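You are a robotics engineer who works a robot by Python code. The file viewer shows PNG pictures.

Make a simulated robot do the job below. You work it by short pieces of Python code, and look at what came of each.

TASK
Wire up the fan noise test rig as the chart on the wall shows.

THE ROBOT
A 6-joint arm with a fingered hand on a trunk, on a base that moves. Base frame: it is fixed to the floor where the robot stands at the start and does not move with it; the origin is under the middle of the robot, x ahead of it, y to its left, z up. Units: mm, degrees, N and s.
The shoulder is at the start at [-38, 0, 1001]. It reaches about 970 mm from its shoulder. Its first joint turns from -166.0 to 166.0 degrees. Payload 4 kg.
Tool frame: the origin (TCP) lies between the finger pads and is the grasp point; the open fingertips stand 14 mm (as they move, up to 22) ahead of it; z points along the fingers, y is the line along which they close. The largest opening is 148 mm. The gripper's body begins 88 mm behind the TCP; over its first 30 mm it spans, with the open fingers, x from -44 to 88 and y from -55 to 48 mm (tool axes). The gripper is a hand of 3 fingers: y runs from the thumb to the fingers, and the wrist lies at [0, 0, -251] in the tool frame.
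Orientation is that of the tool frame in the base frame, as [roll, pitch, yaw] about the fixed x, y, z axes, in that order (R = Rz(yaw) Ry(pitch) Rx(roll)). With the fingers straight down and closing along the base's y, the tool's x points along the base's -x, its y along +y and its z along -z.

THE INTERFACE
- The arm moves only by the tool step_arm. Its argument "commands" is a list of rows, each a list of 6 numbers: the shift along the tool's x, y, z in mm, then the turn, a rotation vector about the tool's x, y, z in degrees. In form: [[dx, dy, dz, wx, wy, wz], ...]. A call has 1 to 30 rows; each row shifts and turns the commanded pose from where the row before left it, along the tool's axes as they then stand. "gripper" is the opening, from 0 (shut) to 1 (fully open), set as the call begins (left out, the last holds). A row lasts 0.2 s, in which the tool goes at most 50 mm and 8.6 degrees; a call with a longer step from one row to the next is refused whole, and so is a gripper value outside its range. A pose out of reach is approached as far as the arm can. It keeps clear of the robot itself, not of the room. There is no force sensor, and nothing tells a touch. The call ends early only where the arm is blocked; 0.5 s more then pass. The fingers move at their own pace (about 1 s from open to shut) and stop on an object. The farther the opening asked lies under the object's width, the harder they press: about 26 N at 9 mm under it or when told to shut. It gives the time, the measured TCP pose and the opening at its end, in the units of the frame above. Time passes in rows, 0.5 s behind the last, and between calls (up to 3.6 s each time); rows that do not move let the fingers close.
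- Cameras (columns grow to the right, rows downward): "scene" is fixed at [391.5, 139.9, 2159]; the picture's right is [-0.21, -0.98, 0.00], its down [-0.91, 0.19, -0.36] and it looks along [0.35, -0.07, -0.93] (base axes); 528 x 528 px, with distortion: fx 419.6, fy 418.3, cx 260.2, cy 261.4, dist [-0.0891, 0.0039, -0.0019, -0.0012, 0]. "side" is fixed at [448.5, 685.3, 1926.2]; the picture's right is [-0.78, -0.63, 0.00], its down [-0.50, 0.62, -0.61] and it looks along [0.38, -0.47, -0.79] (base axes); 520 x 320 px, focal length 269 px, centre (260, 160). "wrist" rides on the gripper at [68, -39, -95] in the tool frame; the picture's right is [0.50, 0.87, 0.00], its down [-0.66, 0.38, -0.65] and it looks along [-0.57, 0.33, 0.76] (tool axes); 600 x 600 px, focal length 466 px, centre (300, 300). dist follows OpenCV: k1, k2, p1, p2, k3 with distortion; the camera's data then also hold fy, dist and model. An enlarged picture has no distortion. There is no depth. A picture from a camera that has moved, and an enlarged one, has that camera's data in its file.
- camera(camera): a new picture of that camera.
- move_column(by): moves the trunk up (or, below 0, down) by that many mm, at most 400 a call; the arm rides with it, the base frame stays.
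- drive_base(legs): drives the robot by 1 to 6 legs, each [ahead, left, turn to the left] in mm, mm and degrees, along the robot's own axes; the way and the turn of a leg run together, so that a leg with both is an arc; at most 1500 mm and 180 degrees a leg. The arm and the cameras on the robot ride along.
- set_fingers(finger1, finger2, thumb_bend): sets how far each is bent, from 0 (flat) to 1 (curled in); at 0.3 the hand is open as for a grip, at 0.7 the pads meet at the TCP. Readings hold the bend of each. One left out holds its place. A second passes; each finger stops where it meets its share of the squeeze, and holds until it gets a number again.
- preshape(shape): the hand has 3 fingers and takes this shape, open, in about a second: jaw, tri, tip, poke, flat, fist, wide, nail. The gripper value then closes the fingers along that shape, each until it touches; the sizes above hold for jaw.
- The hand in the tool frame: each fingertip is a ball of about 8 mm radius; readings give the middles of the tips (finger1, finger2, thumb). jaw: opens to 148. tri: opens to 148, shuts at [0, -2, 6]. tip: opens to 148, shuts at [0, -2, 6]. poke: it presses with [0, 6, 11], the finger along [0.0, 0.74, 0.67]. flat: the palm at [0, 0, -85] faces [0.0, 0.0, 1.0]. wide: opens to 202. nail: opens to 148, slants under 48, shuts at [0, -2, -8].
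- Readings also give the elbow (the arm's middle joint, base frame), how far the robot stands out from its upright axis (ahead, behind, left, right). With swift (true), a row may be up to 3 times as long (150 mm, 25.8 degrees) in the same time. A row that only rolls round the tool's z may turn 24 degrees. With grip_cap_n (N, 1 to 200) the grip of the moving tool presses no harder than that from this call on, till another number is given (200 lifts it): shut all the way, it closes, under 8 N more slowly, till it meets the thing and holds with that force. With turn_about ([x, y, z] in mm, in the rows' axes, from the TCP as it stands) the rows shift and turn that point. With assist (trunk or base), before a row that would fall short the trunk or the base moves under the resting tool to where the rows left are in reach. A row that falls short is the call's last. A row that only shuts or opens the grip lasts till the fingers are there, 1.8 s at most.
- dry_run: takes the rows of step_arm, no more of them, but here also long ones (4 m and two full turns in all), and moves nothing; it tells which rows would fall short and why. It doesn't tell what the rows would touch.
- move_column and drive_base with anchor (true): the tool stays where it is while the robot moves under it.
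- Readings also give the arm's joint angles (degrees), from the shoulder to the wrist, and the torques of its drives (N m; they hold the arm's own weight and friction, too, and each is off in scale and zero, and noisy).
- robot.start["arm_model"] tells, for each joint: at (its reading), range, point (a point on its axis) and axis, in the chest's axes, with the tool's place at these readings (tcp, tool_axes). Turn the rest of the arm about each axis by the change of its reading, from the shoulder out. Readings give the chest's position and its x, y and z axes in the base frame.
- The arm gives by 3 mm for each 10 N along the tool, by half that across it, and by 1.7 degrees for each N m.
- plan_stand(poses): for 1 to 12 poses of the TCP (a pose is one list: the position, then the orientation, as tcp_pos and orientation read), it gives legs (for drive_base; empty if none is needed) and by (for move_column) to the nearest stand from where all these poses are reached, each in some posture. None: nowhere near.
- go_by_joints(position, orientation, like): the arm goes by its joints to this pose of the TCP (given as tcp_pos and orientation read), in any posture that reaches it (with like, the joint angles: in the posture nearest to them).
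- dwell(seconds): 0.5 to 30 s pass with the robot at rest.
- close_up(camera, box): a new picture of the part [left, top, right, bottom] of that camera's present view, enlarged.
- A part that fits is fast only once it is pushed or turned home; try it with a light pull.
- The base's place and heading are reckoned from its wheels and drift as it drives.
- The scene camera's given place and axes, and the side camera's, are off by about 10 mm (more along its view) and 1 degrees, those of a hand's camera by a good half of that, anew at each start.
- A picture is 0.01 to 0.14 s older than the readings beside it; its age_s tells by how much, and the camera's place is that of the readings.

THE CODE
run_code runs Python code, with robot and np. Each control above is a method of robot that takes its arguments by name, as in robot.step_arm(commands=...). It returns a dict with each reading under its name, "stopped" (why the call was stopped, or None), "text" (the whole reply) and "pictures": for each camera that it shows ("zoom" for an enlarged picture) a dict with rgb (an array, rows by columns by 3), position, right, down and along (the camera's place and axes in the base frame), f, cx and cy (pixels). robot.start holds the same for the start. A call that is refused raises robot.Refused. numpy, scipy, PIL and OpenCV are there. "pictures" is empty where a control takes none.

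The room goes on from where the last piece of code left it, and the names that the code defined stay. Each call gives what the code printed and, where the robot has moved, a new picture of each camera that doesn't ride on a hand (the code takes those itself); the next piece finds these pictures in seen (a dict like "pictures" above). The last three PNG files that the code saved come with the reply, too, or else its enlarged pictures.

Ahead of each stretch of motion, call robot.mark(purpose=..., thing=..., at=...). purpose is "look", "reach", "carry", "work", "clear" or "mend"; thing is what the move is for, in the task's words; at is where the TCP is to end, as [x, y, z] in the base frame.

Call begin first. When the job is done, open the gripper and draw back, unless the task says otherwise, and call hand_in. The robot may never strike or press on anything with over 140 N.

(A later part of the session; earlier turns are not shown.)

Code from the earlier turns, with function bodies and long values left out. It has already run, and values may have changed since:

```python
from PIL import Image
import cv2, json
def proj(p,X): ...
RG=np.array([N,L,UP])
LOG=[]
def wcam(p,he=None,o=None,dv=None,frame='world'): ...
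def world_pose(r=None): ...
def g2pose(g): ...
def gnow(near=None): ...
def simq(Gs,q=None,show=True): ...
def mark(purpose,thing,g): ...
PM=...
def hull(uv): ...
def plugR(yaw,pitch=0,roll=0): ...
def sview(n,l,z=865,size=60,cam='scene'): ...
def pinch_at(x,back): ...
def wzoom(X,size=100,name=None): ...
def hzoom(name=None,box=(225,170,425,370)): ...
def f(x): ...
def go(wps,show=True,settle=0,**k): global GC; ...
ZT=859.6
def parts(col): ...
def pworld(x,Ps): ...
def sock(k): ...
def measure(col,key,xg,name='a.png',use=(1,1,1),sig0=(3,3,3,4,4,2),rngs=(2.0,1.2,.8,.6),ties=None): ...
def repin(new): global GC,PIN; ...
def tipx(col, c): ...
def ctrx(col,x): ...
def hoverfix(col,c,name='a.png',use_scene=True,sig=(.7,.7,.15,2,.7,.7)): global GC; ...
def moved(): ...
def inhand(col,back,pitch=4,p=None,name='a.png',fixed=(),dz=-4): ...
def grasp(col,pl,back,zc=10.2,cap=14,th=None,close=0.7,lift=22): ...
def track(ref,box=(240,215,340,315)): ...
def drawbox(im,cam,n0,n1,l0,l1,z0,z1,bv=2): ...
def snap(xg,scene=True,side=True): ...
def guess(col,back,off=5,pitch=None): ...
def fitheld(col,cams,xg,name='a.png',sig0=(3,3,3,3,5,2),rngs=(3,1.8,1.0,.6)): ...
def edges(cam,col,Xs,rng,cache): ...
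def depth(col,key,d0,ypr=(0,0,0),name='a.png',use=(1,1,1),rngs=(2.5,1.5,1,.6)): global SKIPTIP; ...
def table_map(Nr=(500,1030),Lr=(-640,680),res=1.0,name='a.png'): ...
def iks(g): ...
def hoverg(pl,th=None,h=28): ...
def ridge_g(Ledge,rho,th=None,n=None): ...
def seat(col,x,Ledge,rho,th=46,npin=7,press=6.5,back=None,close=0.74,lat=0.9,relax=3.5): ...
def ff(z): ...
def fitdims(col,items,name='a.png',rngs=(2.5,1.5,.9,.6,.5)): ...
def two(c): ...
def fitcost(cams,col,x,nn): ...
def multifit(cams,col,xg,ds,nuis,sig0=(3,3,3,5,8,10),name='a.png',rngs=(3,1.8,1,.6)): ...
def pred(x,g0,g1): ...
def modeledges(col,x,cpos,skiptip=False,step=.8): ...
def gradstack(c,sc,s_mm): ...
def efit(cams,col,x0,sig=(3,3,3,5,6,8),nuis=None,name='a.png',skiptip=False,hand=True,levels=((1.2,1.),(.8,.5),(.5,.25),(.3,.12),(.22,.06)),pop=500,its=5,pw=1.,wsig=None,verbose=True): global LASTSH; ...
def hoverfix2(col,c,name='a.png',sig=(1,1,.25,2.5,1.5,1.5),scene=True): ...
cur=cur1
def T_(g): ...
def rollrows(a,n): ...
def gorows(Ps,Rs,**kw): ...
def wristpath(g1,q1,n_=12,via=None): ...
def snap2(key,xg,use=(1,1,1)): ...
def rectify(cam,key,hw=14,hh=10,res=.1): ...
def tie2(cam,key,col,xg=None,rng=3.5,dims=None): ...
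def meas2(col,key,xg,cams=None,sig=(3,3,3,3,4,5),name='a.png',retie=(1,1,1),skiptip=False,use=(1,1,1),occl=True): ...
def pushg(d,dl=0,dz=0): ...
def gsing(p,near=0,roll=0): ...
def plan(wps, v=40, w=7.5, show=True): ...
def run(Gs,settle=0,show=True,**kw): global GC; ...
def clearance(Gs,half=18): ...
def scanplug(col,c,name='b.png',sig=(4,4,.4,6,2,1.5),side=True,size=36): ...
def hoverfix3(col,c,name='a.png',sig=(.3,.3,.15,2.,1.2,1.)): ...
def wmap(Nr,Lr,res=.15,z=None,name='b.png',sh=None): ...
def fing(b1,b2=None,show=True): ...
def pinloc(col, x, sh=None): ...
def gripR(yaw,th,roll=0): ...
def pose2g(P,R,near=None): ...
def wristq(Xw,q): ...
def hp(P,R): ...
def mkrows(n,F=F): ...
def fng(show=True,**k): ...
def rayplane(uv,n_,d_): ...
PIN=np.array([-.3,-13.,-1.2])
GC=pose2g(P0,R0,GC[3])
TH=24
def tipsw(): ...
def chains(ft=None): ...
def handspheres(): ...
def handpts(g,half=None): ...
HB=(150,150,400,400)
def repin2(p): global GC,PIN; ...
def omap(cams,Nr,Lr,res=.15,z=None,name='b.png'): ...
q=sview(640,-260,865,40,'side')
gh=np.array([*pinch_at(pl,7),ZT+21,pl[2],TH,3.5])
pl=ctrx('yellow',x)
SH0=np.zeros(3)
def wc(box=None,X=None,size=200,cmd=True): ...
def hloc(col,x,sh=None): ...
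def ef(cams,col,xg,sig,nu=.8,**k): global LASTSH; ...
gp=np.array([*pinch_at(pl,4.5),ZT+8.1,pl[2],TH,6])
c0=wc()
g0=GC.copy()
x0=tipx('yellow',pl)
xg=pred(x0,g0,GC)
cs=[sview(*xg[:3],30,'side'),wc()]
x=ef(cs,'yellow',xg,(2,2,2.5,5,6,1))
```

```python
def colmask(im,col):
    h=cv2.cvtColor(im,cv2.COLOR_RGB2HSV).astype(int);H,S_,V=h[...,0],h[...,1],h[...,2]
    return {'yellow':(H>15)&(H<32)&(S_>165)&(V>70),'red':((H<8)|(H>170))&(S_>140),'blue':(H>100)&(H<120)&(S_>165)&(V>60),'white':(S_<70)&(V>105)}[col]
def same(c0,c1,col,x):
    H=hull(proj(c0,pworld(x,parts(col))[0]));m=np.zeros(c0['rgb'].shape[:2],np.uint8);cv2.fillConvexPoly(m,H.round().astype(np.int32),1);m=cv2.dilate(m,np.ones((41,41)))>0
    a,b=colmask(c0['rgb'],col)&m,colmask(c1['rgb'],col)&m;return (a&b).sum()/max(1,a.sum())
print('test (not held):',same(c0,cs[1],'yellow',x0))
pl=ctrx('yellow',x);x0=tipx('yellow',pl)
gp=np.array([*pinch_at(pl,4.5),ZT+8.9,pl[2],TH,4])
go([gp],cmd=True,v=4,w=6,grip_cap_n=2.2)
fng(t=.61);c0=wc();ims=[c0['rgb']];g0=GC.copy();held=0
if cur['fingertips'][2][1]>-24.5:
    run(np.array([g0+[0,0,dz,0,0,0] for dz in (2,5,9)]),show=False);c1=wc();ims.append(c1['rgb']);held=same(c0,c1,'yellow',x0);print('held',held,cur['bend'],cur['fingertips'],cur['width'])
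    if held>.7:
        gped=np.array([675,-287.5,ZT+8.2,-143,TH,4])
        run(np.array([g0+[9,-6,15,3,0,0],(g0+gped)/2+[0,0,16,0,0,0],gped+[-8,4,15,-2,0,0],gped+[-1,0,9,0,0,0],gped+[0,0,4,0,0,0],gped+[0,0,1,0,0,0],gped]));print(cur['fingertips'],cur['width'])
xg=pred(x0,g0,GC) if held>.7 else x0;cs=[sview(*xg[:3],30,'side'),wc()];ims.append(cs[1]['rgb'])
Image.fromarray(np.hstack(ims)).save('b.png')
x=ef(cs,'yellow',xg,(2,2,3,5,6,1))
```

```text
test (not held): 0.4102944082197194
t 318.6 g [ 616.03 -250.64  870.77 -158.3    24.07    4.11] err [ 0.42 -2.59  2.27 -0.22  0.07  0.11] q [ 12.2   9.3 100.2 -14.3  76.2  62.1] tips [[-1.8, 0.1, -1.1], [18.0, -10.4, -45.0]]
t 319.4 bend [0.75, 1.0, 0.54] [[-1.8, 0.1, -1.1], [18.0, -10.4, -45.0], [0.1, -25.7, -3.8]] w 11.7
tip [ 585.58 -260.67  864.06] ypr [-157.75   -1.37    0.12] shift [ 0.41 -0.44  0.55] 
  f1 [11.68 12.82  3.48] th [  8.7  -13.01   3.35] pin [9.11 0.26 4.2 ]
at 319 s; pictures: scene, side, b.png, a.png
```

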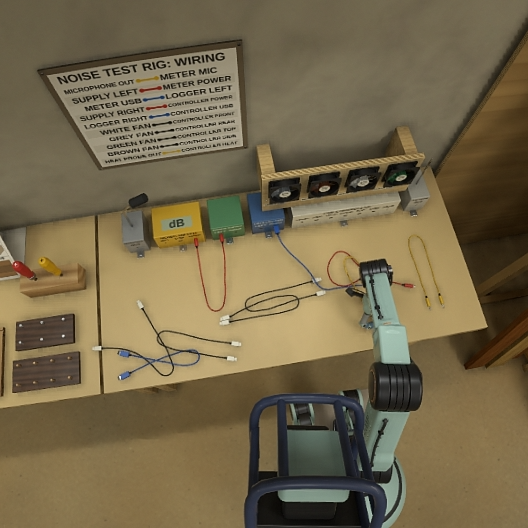

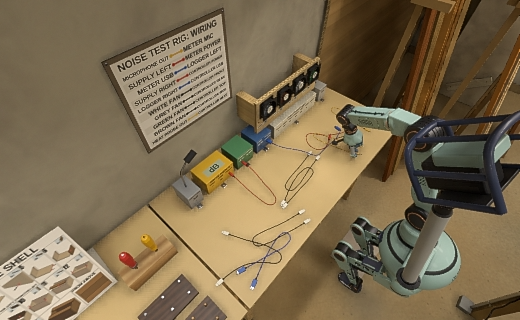

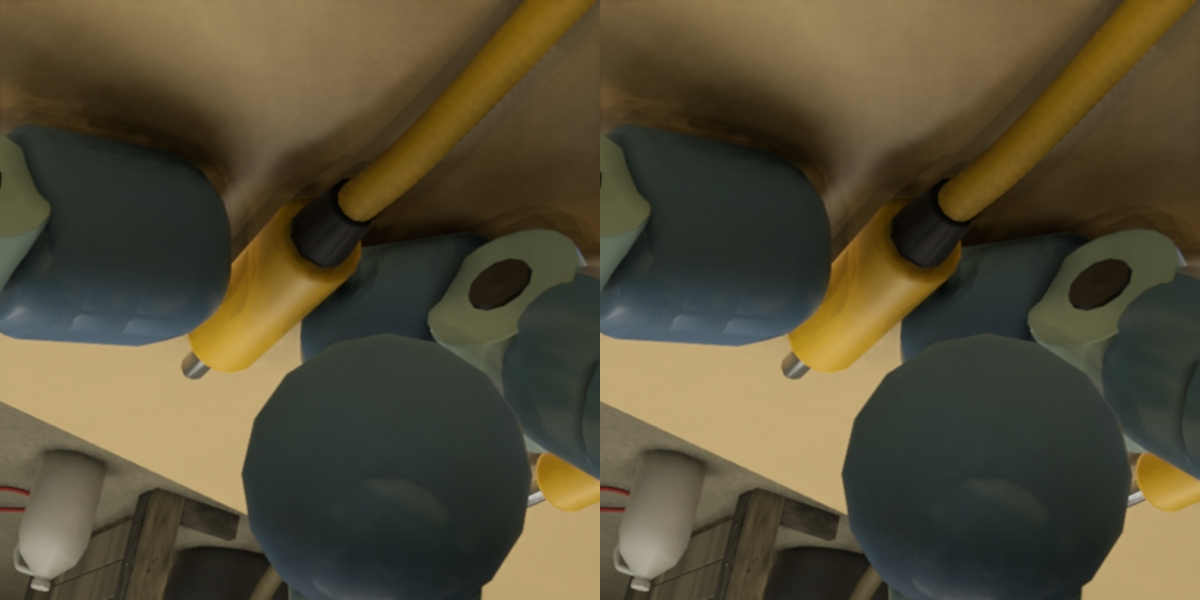

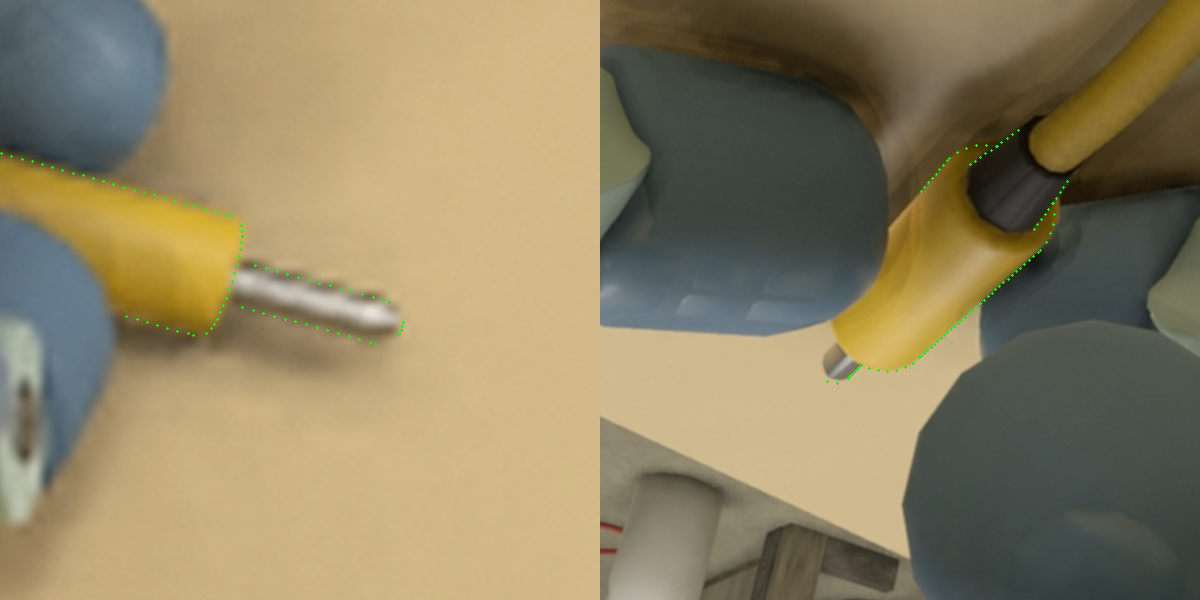

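```python
pl=ctrx('yellow',x);x0=tipx('yellow',pl)
go([GC+[0,0,.4,-1.5,0,0]],cmd=True,grip_cap_n=6)
fng(t=.585);c0=wc();ims=[c0['rgb']];g0=GC.copy();held=0
if cur['fingertips'][2][1]>-23.5:
    run(np.array([g0+[0,0,dz,0,0,0] for dz in (2,5,9)]),show=False);c1=wc();ims.append(c1['rgb']);held=same(c0,c1,'yellow',x0);print('held',held,cur['bend'],cur['fingertips'],cur['width'])
    if held>.65:
        gped=np.array([675,-287.5,ZT+8.2,-143,TH,4])
        run(np.array([g0+[9,-6,15,3,0,0],(g0+gped)/2+[0,0,16,0,0,0],gped+[-8,4,15,-2,0,0],gped+[-1,0,9,0,0,0],gped+[0,0,4,0,0,0],gped+[0,0,1,0,0,0],gped]));print(cur['fingertips'],cur['width'])
xg=pred(x0,g0,GC) if held>.65 else x0;cs=[sview(*xg[:3],30,'side'),wc()];ims.append(cs[1]['rgb'])
Image.fromarray(np.hstack(ims)).save('b.png')
x=ef(cs,'yellow',xg,(2,2,3,5,6,1))
```

```text
t 319.9 g [ 614.74 -249.76  869.71 -159.48   24.06    3.93] err [-0.87 -1.71  0.81  0.1   0.06 -0.07] q [ 12.5   9.5  99.9 -13.6  76.5  62.7] tips [[-1.8, 0.1, -1.1], [18.0, -10.4, -45.0]]
t 320.9 bend [0.75, 1.0, 0.57] [[-1.8, 0.1, -1.1], [18.0, -10.4, -45.0], [-0.2, -22.2, -4.2]] w 8.5
held 0.21355383785727125 [0.74, 1.0, 0.57] [[0.3, 0.6, -0.7], [18.0, -10.4, -45.0], [0.1, -21.0, -4.0]] 7.8
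tip [ 585.86 -260.88  863.65] ypr [-158.55   -2.26   -0.3 ] shift [ 0.06  0.32 -0.18] 
  f1 [ 9.95 11.76 10.94] th [ 8.34 -9.98 12.34] pin [ 8.91 -1.4  12.77]
at 322 s; pictures: scene, side, b.png, a.png
```

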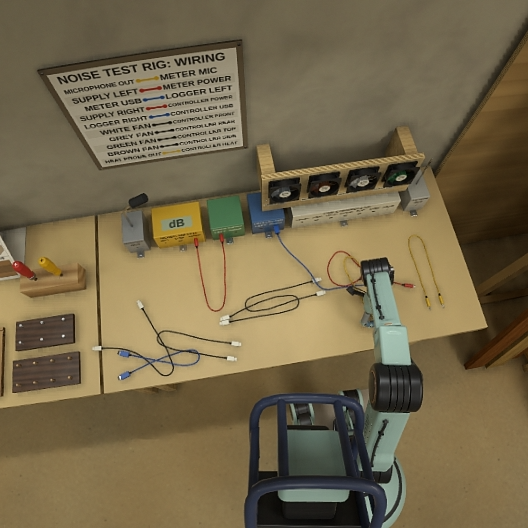

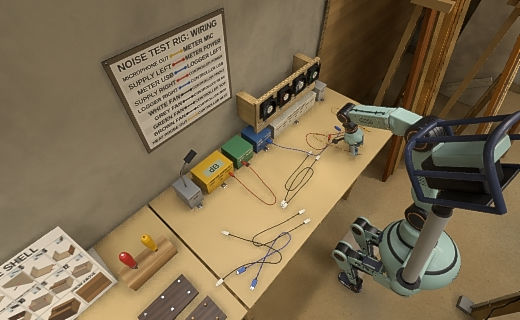

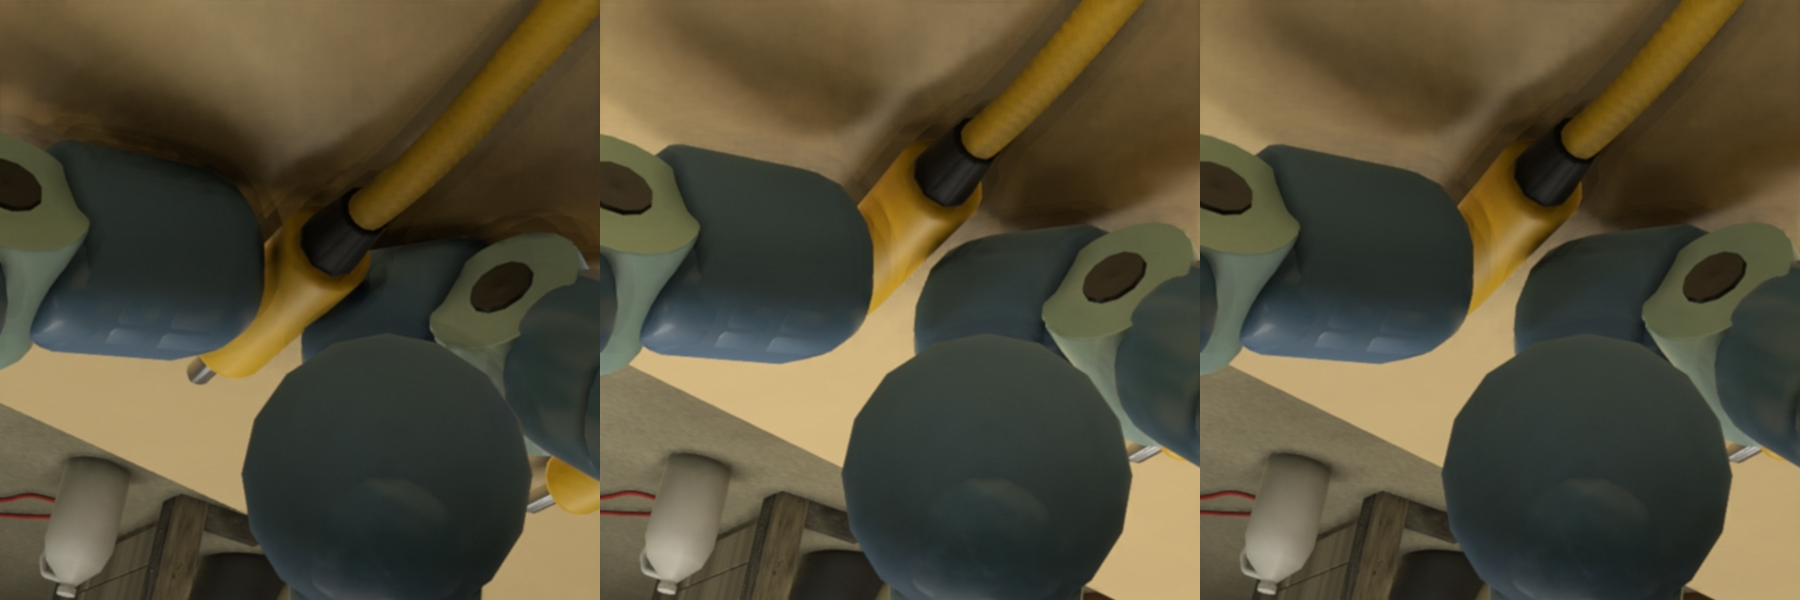

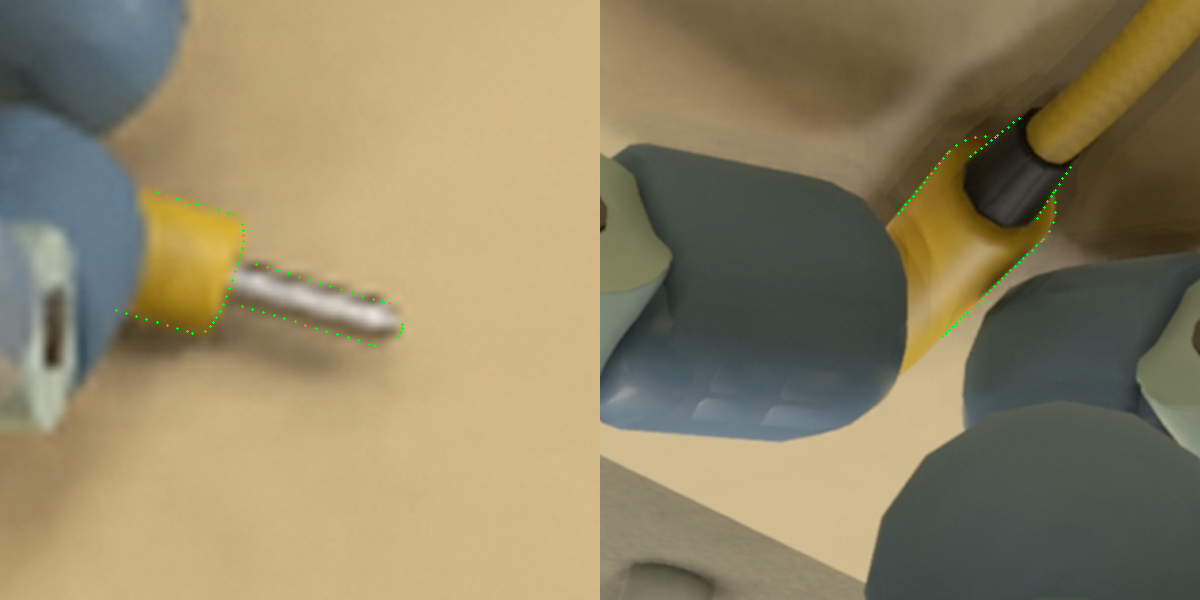

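```python
pl=ctrx('yellow',x);x0=tipx('yellow',pl)
fng(a=.748,t=.545)
gp=np.array([*pinch_at(pl,4.),ZT+8.9,pl[2]-1.5,TH,4]);gp[:2]+=np.array([np.sin(np.radians(pl[2])),-np.cos(np.radians(pl[2]))])*.3
go([gp],cmd=True,v=4,w=6,grip_cap_n=4);print(cur['fingertips']);ca=wc()
fng(a=.79,t=.615);c0=wc();ims=[ca['rgb'],c0['rgb']];g0=GC.copy();held=0
run(np.array([g0+[0,0,dz,0,0,0] for dz in (3,9)]),show=False);c1=wc();ims.append(c1['rgb']);held=same(c0,c1,'yellow',x0);print('held',held,cur['bend'],cur['fingertips'],cur['width'])
if held>.55:
    gped=np.array([675,-287.5,ZT+8.2,-143,TH,4])
    run(np.array([g0+[14,-8,15,4,0,0],(g0+gped)/2+[10,-6,16,3,0,0],gped+[-2,1,12,0,0,0],gped+[0,0,4,0,0,0],gped+[0,0,1,0,0,0],gped]));print(cur['fingertips'],cur['width'])
xg=pred(x0,g0,GC) if held>.55 else x0;cs=[sview(*xg[:3],30,'side'),wc()]
Image.fromarray(np.hstack(ims)).save('b.png')
x=ef(cs,'yellow',xg,(2,2,3,5,6,1))
```

```text
t 322.7 bend [0.74, 1.0, 0.54] [[1.3, -0.1, 1.1], [18.0, -10.4, -45.0], [0.2, -25.9, -4.5]] w 12.2
t 323.6 g [ 615.24 -249.4   870.79 -160.04   24.06    4.02] err [-0.29 -0.5   2.29  0.01  0.06  0.02] q [ 12.6   9.4  99.9 -13.5  76.7  63.2] tips [[-0.8, 0.1, -0.3], [18.0, -10.4, -45.0]]
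[[-0.8, 0.1, -0.3], [18.0, -10.4, -45.0], [0.2, -25.9, -4.5]]
t 324.4 bend [0.75, 1.0, 0.57] [[-0.3, 0.4, -1.1], [18.0, -10.4, -45.0], [-0.6, -22.1, -3.7]] w 7.2
held 0.8549026365672928 [0.75, 1.0, 0.57] [[-0.3, 0.4, -1.1], [18.0, -10.4, -45.0], [-0.6, -22.1, -3.7]] 7.2
t 326.7 g [ 674.2  -289.59  869.43 -142.84   23.86    3.84] err [-0.8  -2.09  1.63  0.16 -0.14 -0.16] q [ 13.1  15.9  89.6 -18.3  75.2  47. ] tips [[-1.6, 0.7, -1.9], [18.0, -10.4, -45.0]]
[[-1.6, 0.7, -1.9], [18.0, -10.4, -45.0], [-0.6, -22.1, -3.7]] 7.2
tip [ 648.32 -307.37  862.92] ypr [-147.6    -3.64   -0.28] shift [-0.16 -0.06  0.44] 
  f1 [ 9.63 10.71  3.25] th [  9.84 -12.17   2.8 ] pin [ 8.72 -2.54  3.2 ]
at 327 s; pictures: scene, side, b.png, a.png
```

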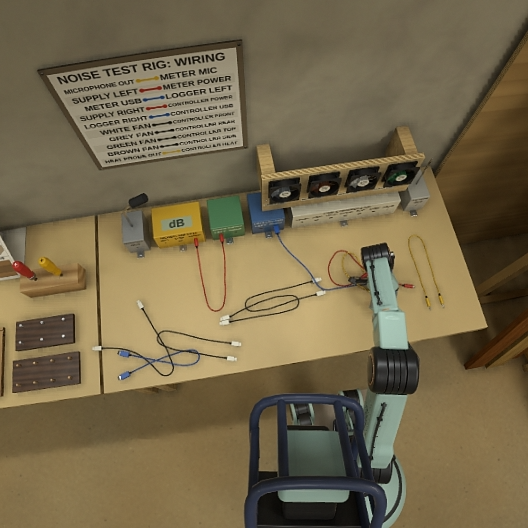

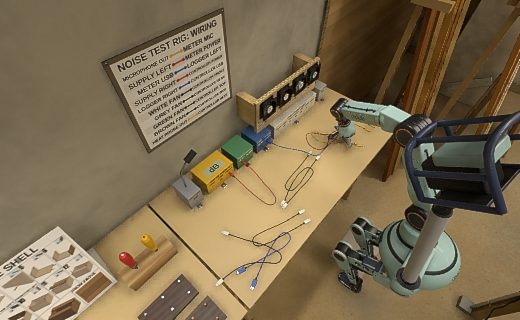

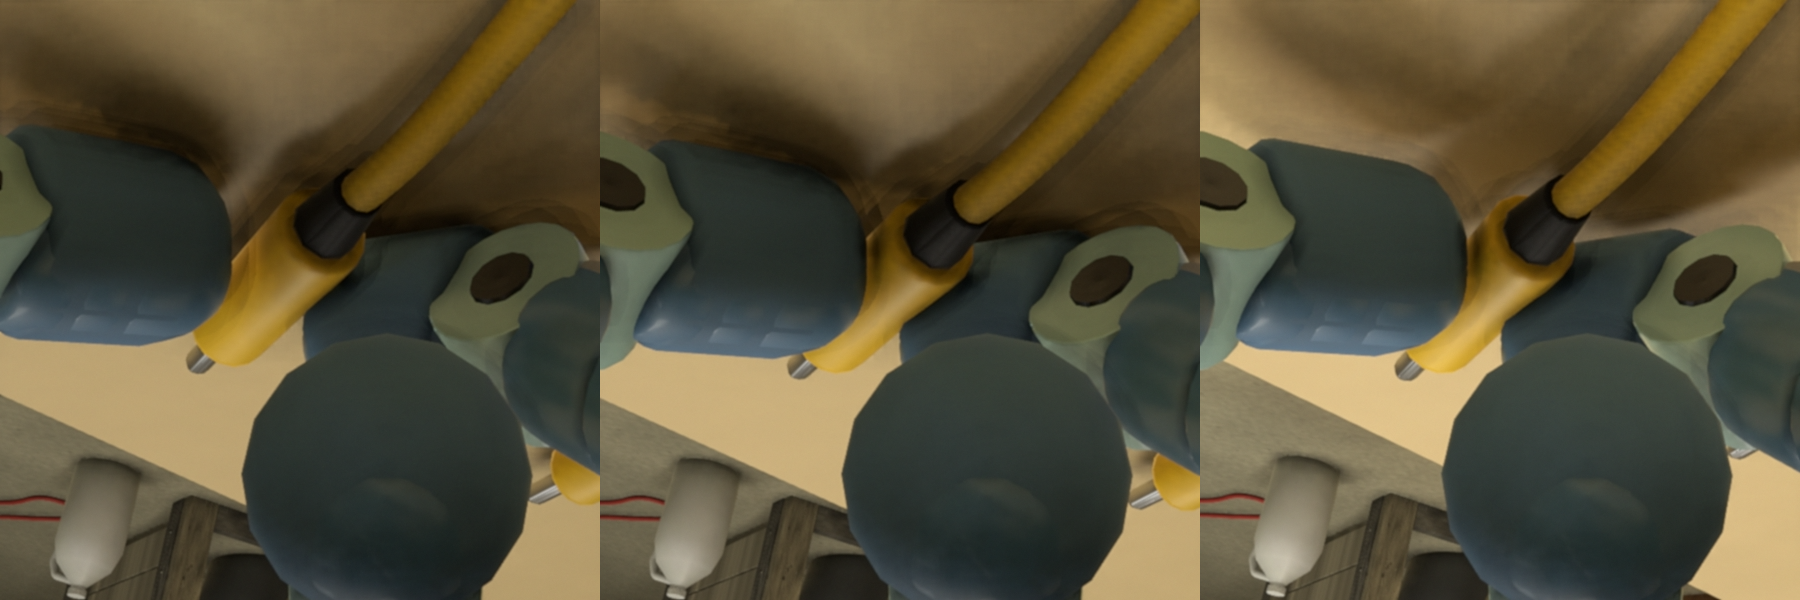

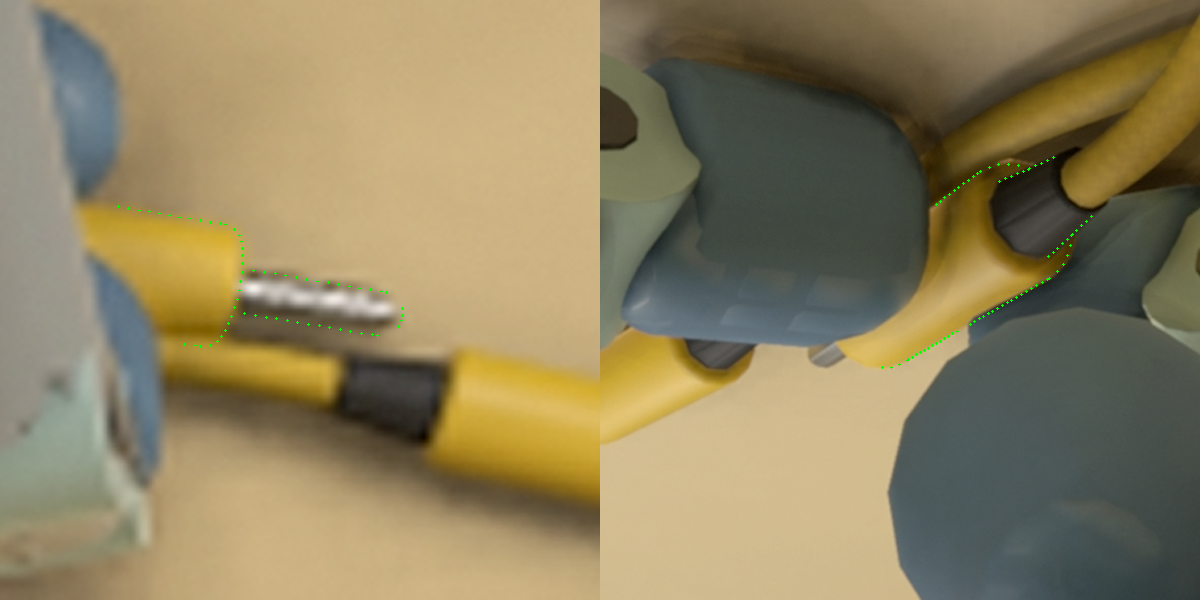

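```python
x0=x.copy();g0=GC.copy();ca=wc()
g1=np.array([682,-335,ZT+24,-112,TH,4])
go([g0+[0,0,8,1,0,0],g1],cmd=True,v=14,w=7.5);c0=wc();t0=cur['time'];print(cur['fingertips'],cur['width'])
xg=pred(x0,g0,GC);cs=[sview(*xg[:3],30,'side'),c0]
x=ef(cs,'yellow',xg,(2,2,2,5,6,1),nu=.3)
```

```text
t 329.7 g [ 680.21 -336.95  883.37 -112.2    24.05    3.65] err [-1.79 -1.95 -0.23 -0.2   0.05 -0.35] q [ 16.2  10.8  95.5 -23.5  62.2  18.2] tips [[-0.8, 2.6, -1.4], [18.0, -10.4, -45.0]]
[[-0.8, 2.6, -1.4], [18.0, -10.4, -45.0], [-0.7, -19.6, -2.3]] 6.9
tip [ 676.1  -366.91  871.18] ypr [-106.15  -10.14   -0.05] shift [-0.81  0.39 -0.57] 
  f1 [11.03 10.76  5.78] th [  8.49 -11.28   4.53] pin [ 7.98 -4.11  5.95]
at 330 s; pictures: scene, side, a.png
```

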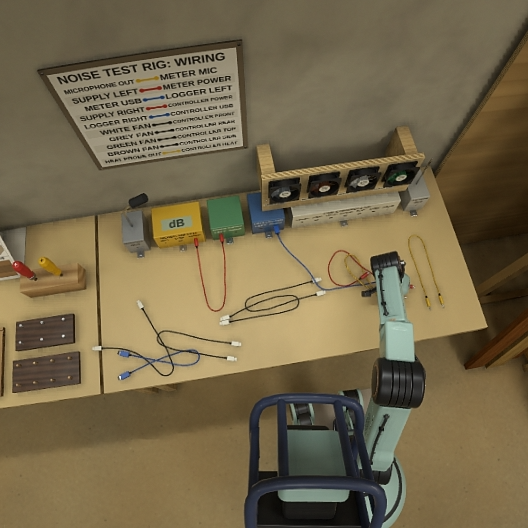

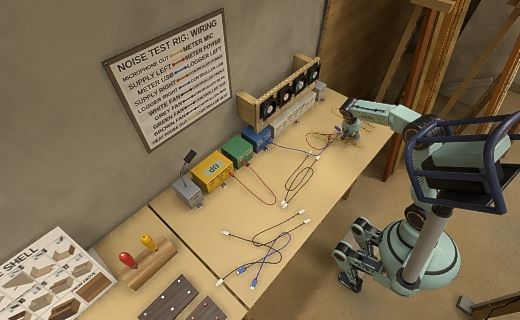

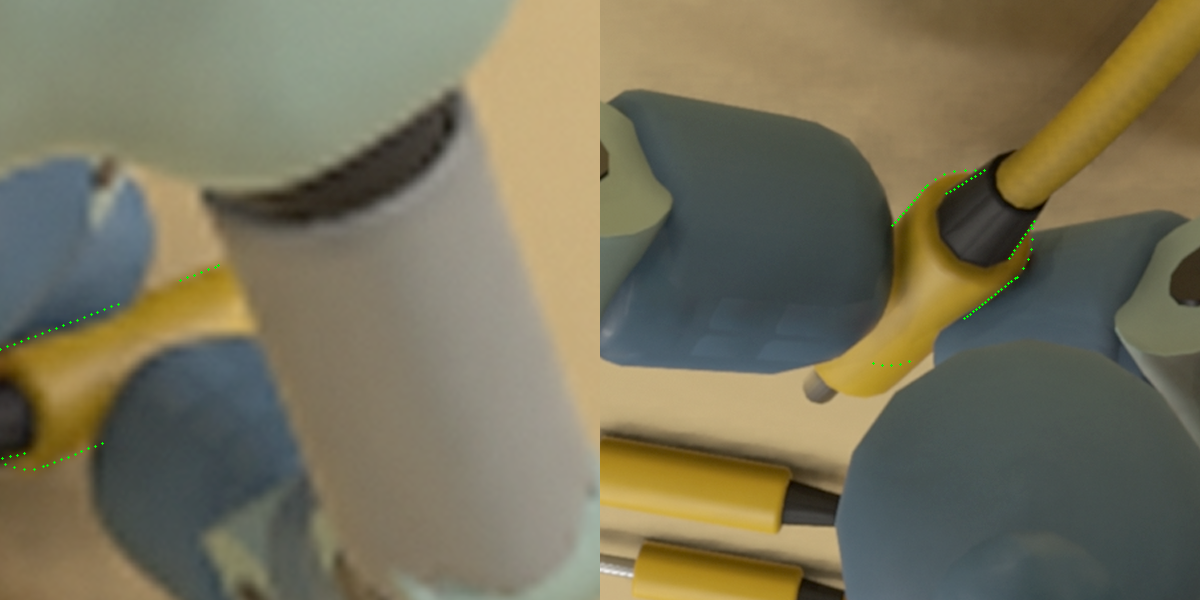

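```python
c1=wc();cs=[sview(*x[:3],30,'side'),c1]
x1=ef(cs,'yellow',x,(2,2,2,5,6,1),nu=.3)
Image.fromarray(np.hstack([ca['rgb'],c0['rgb'],c1['rgb']])).save('b.png');print(same(c0,c1,'yellow',x))
```

```text
tip [ 673.29 -366.96  876.55] ypr [-109.9    -2.11    0.85] shift [-0.88  0.45 -0.77] 
  f1 [10.67 11.43  4.25] th [  9.43 -10.75   3.76] pin [ 8.65 -3.59  5.11]
0.9367785939139559
at 330 s; pictures: a.png, b.png
```

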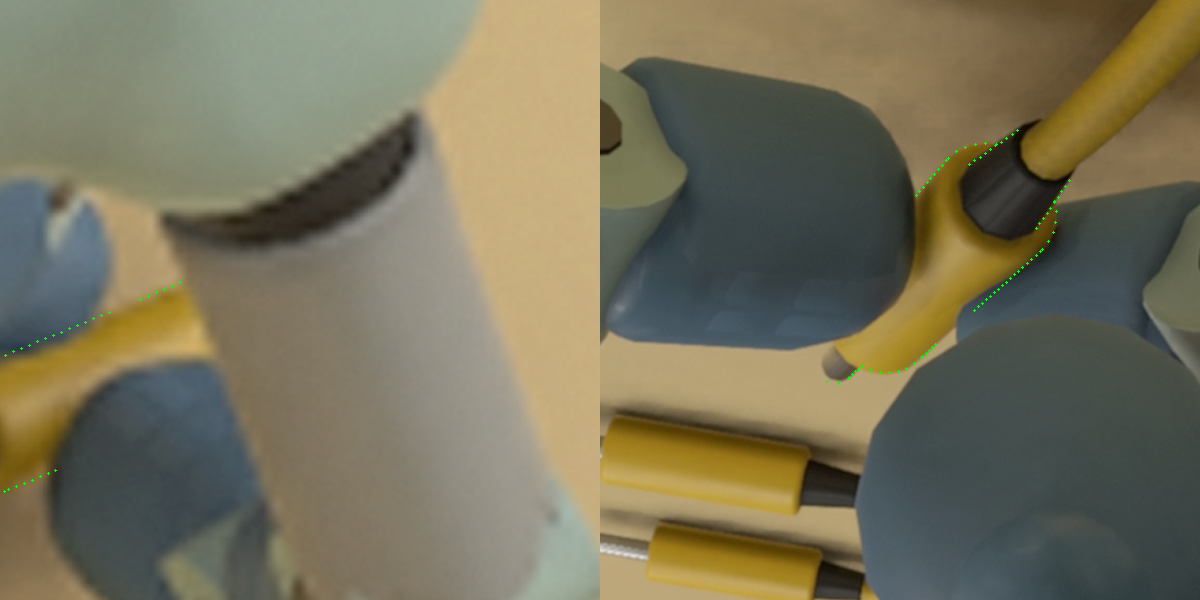

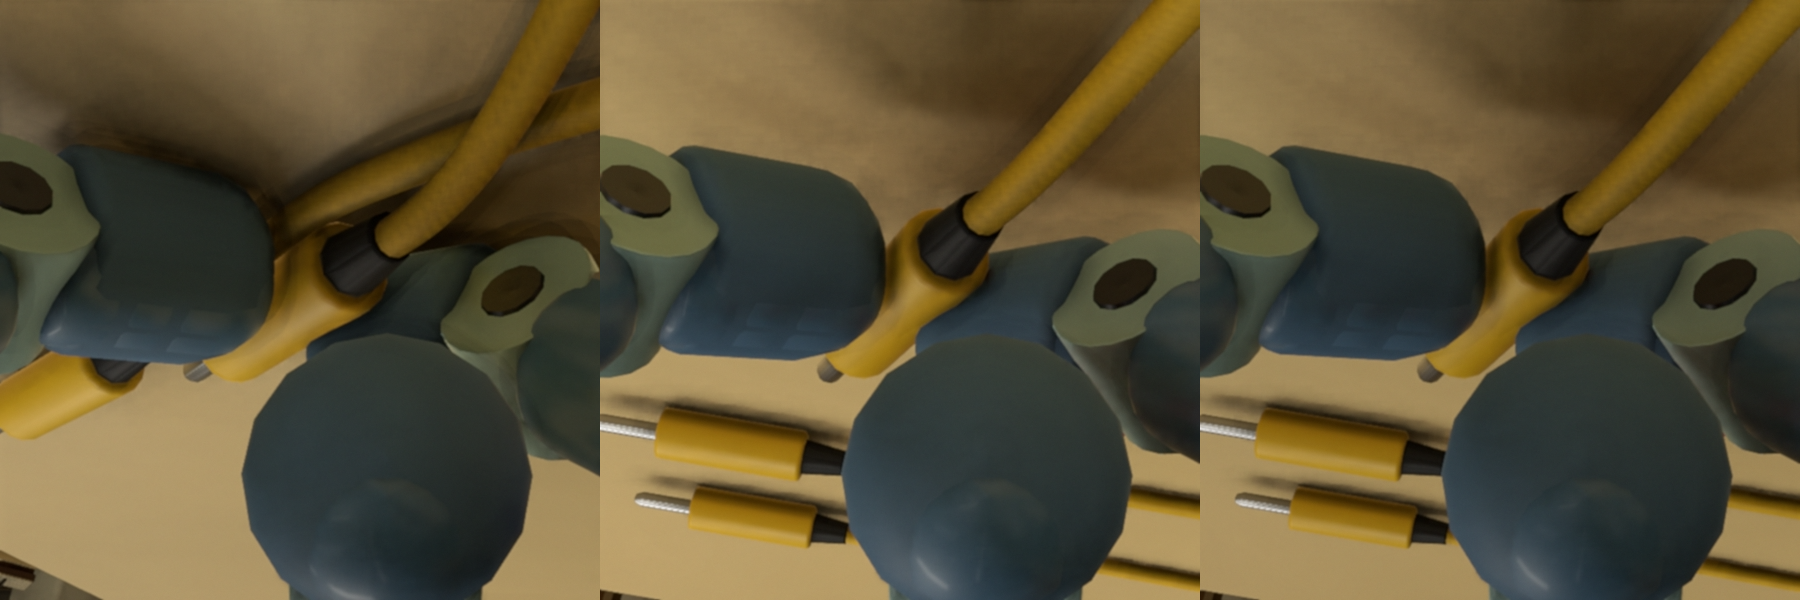

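```python
XH=x1.copy();GH=GC.copy()
cb=efit([sview(777,-338,865,30,'side'),sview(777,-338,865,40)][:1],'blue',tipx('blue',(777,-338,-4)),sig=(2,2,.2,4,1,1),name='b.png',verbose=False);print(ctrx('blue',cb),cb)
q=sview(760,-320,865,60,'side');Image.fromarray(q['rgb']).resize((1040,640),Image.BICUBIC).save('a.png')
```

```text
[ 774.47 -336.66   -9.69] [ 796.65 -340.45  863.91   -9.69   -0.39   -0.3 ]
at 330 s; pictures: b.png, a.png
```

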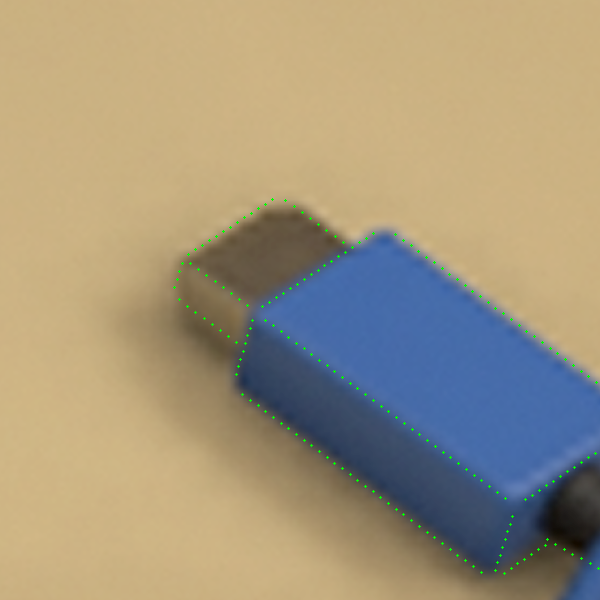

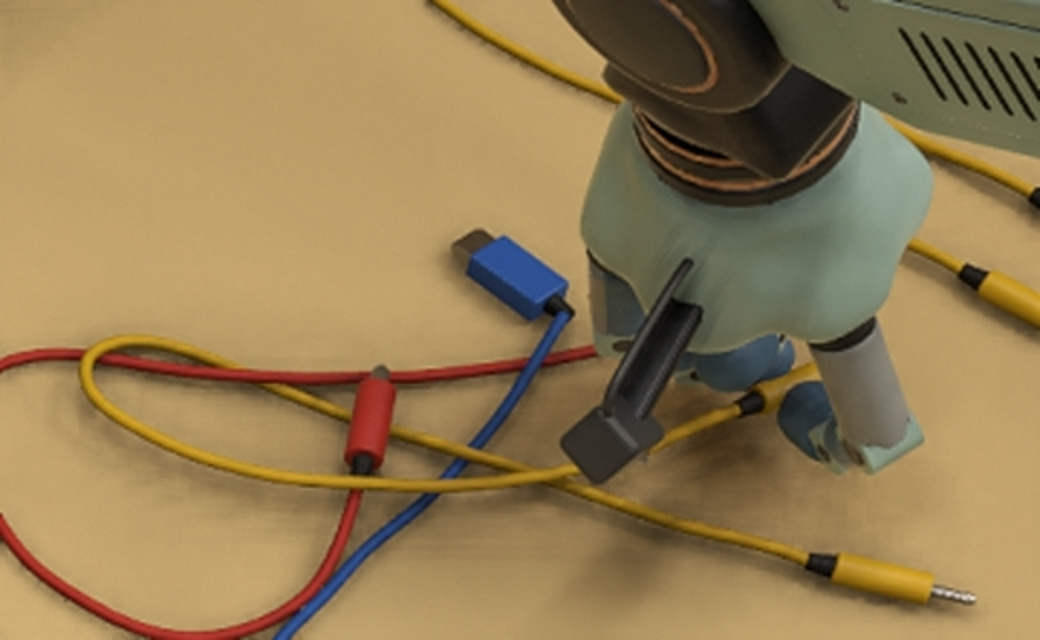

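```python
mark('carry','yellow plug for CONTROLLER HEAT',np.r_[sock('c_heat')+[-45,0,4],0,TH,4])
Gs,ok=plan([(715,-358,ZT+33,-75,TH,4),(755,-352,ZT+33,-40,TH,4),(784,-341,ZT+27,-13,TH,4)],w=8.2);simq(Gs)
if ok:
    run(Gs);c2=wc();print(cur['fingertips'],cur['width'])
    xg=pred(XH,GH,GC);cs=[sview(*xg[:3],30,'side'),c2]
    Image.fromarray(np.hstack([c1['rgb'],c2['rgb']])).save('b.png')
    x=ef(cs,'yellow',xg,(1.5,1.5,1.5,4,4,1),nu=.3)
```

```text
14 rows 1 0 every row is in reach []
n 14 end q [  27.   11.   96.   23.   41. -117.] min [  16.    7.   96.  -24.   37. -117.] max [ 27.  11. 101.  23.  60.  14.] step [ 1.  1.  1.  7.  4. 14.] err 0.0
t 333.5 g [ 784.63 -342.38  887.71  -12.68   24.06    3.93] err [ 0.63 -1.38  1.11  0.32  0.06 -0.07] q [  27.3   11.1   95.8   23.1   40.7 -117.1] tips [[0.4, 0.9, -2.9], [18.0, -10.4, -45.0]]
[[0.4, 0.9, -2.9], [18.0, -10.4, -45.0], [0.3, -18.7, -2.8]] 4.6
tip [ 816.72 -350.08  887.08] ypr [-14.13   9.67   1.12] shift [ 0.05 -0.    0.03] 
  f1 [ 8.   14.25  5.11] th [ 8.27 -5.32  4.01] pin [8.51 0.93 5.24]
at 333 s; pictures: scene, side, b.png, a.png
```

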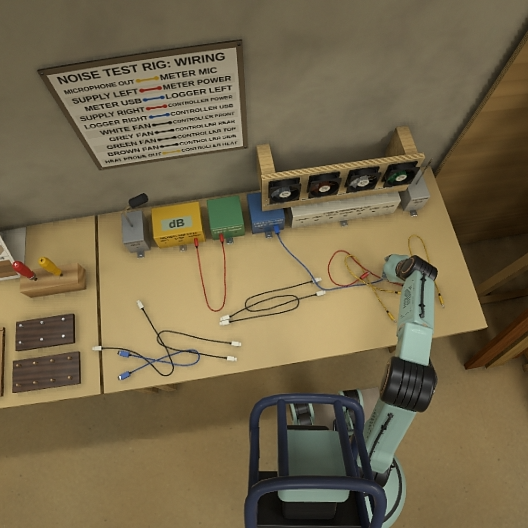

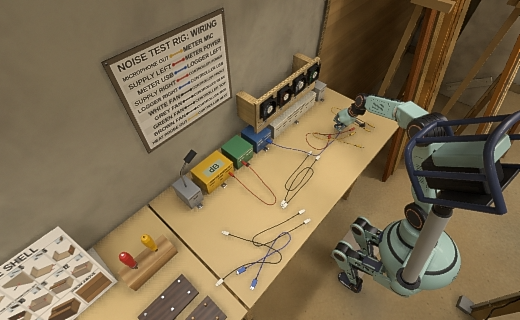

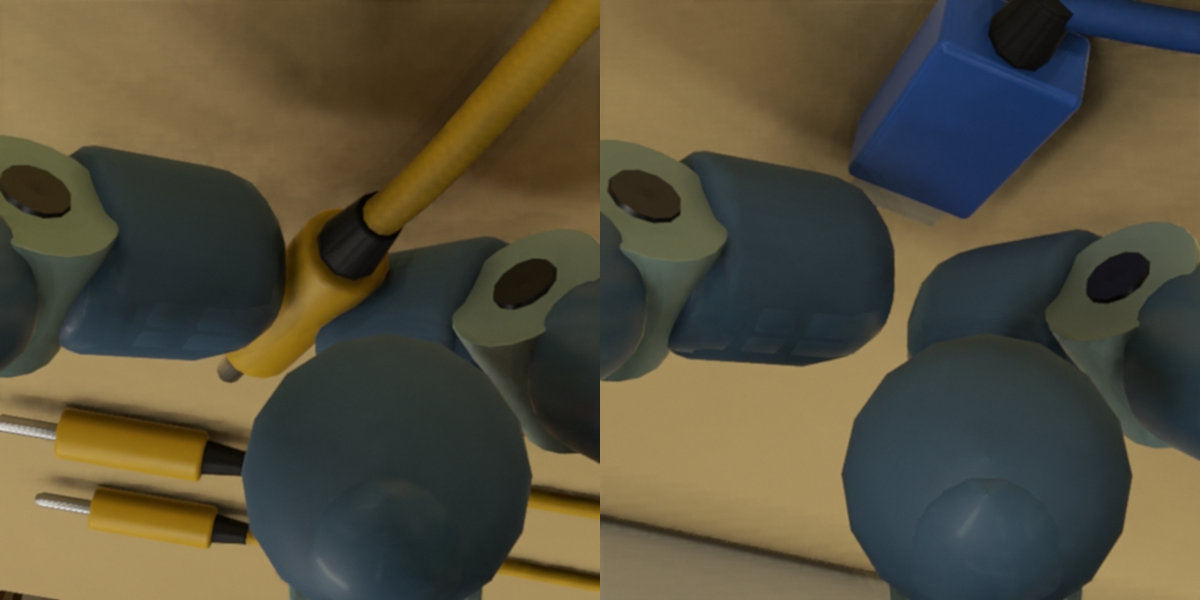

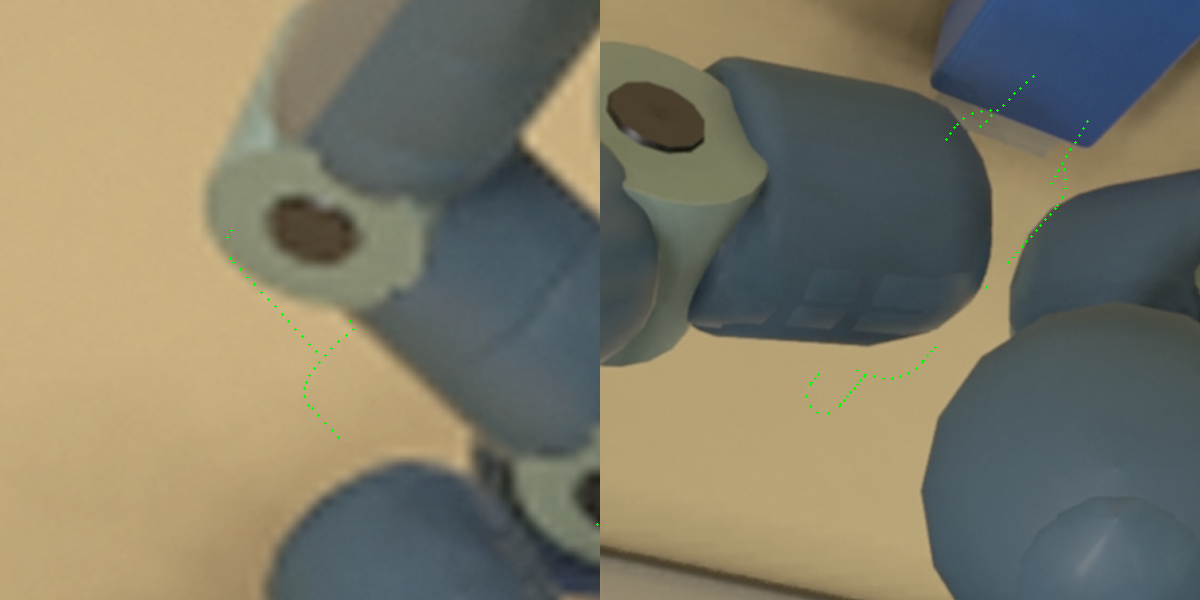

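```python
q=sview(700,-330,865,70,'side');Image.fromarray(q['rgb']).resize((1300,800),Image.BICUBIC).save('a.png')
table_map((540,920),(-540,-100),0.35,'b.png');
```

```text
at 333 s; pictures: a.png, b.png
```

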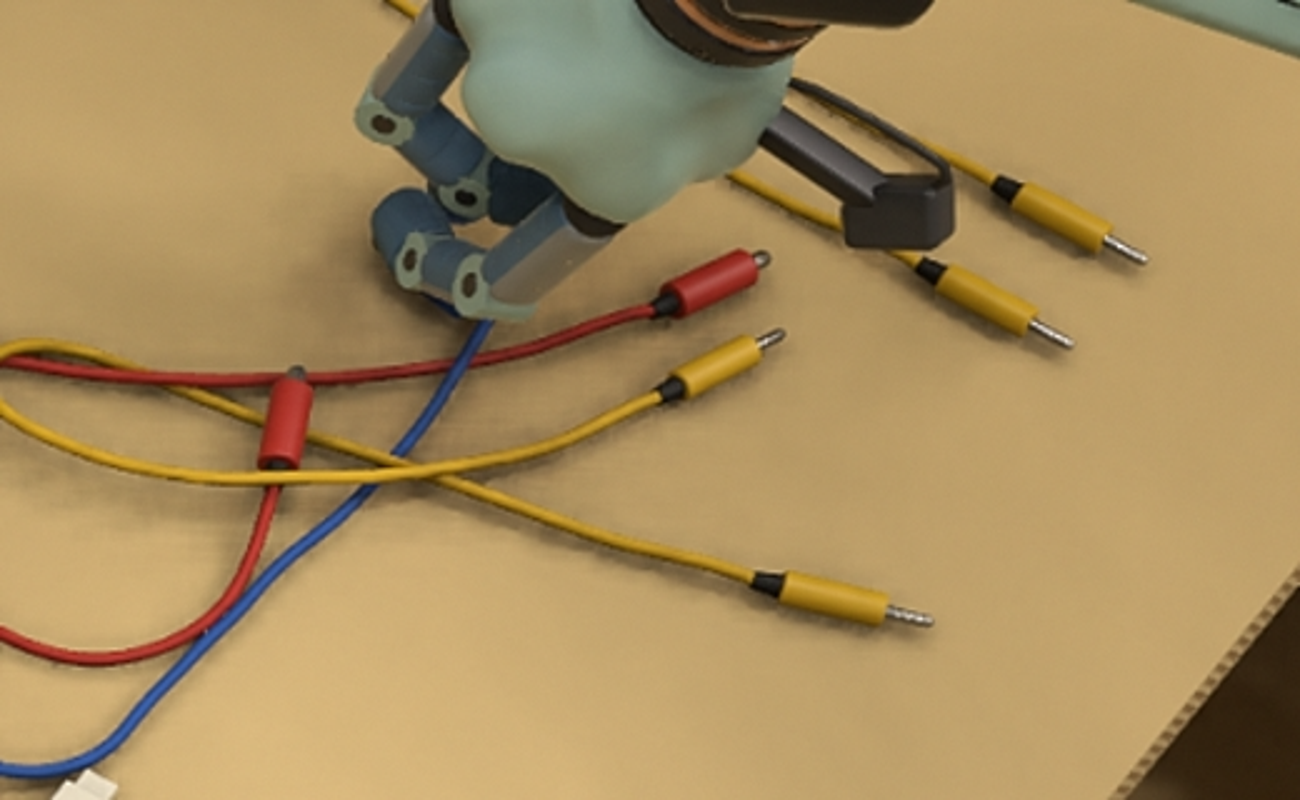

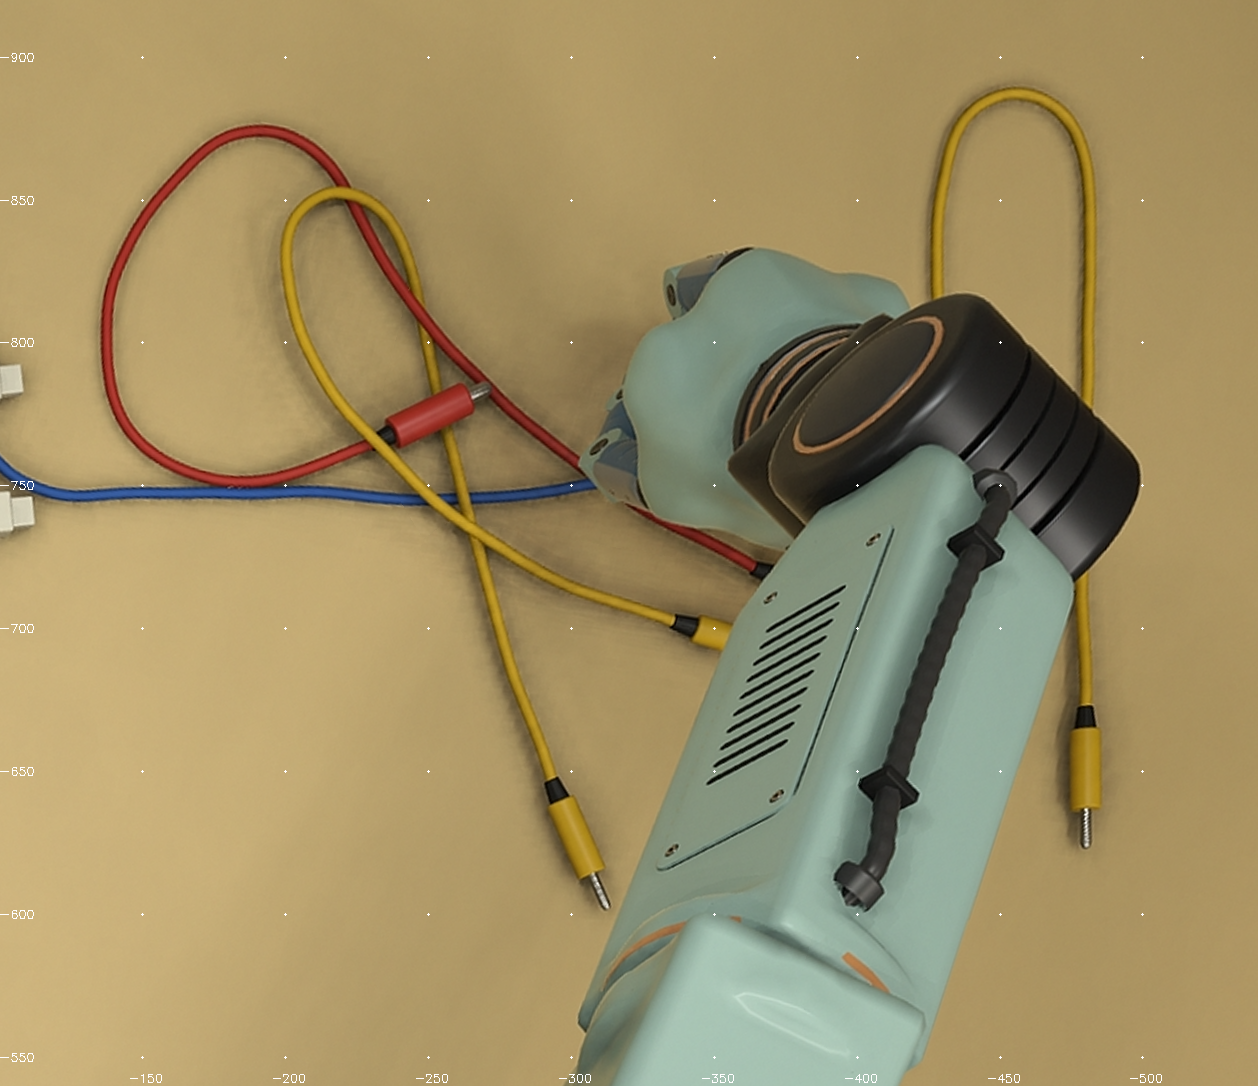

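```python
def sfit(col,c,name='b.png',sig=(4,4,.15,6,.7,1),cams=(0,1)):
    cs=[sview(c[0],c[1],865,36) if k==0 else sview(c[0],c[1],865,30,'side') for k in cams]
    x=efit(cs,col,tipx(col,c),sig=sig,name=name,verbose=False);print(col,ctrx(col,x),'z',round(x[2]-ZT,1),x[4:]);return ctrx(col,x)
pl=sfit('yellow',(696,-357,-105),'a.png');pr_=sfit('red',(717,-385,-108),'b.png',cams=(1,))
```

```text
yellow [ 700.82 -340.5  -104.71] z 4.8 [-0.17  0.07]
red [ 713.82 -383.42 -108.09] z 6.0 [0.1  0.08]
at 333 s; pictures: a.png, b.png
```

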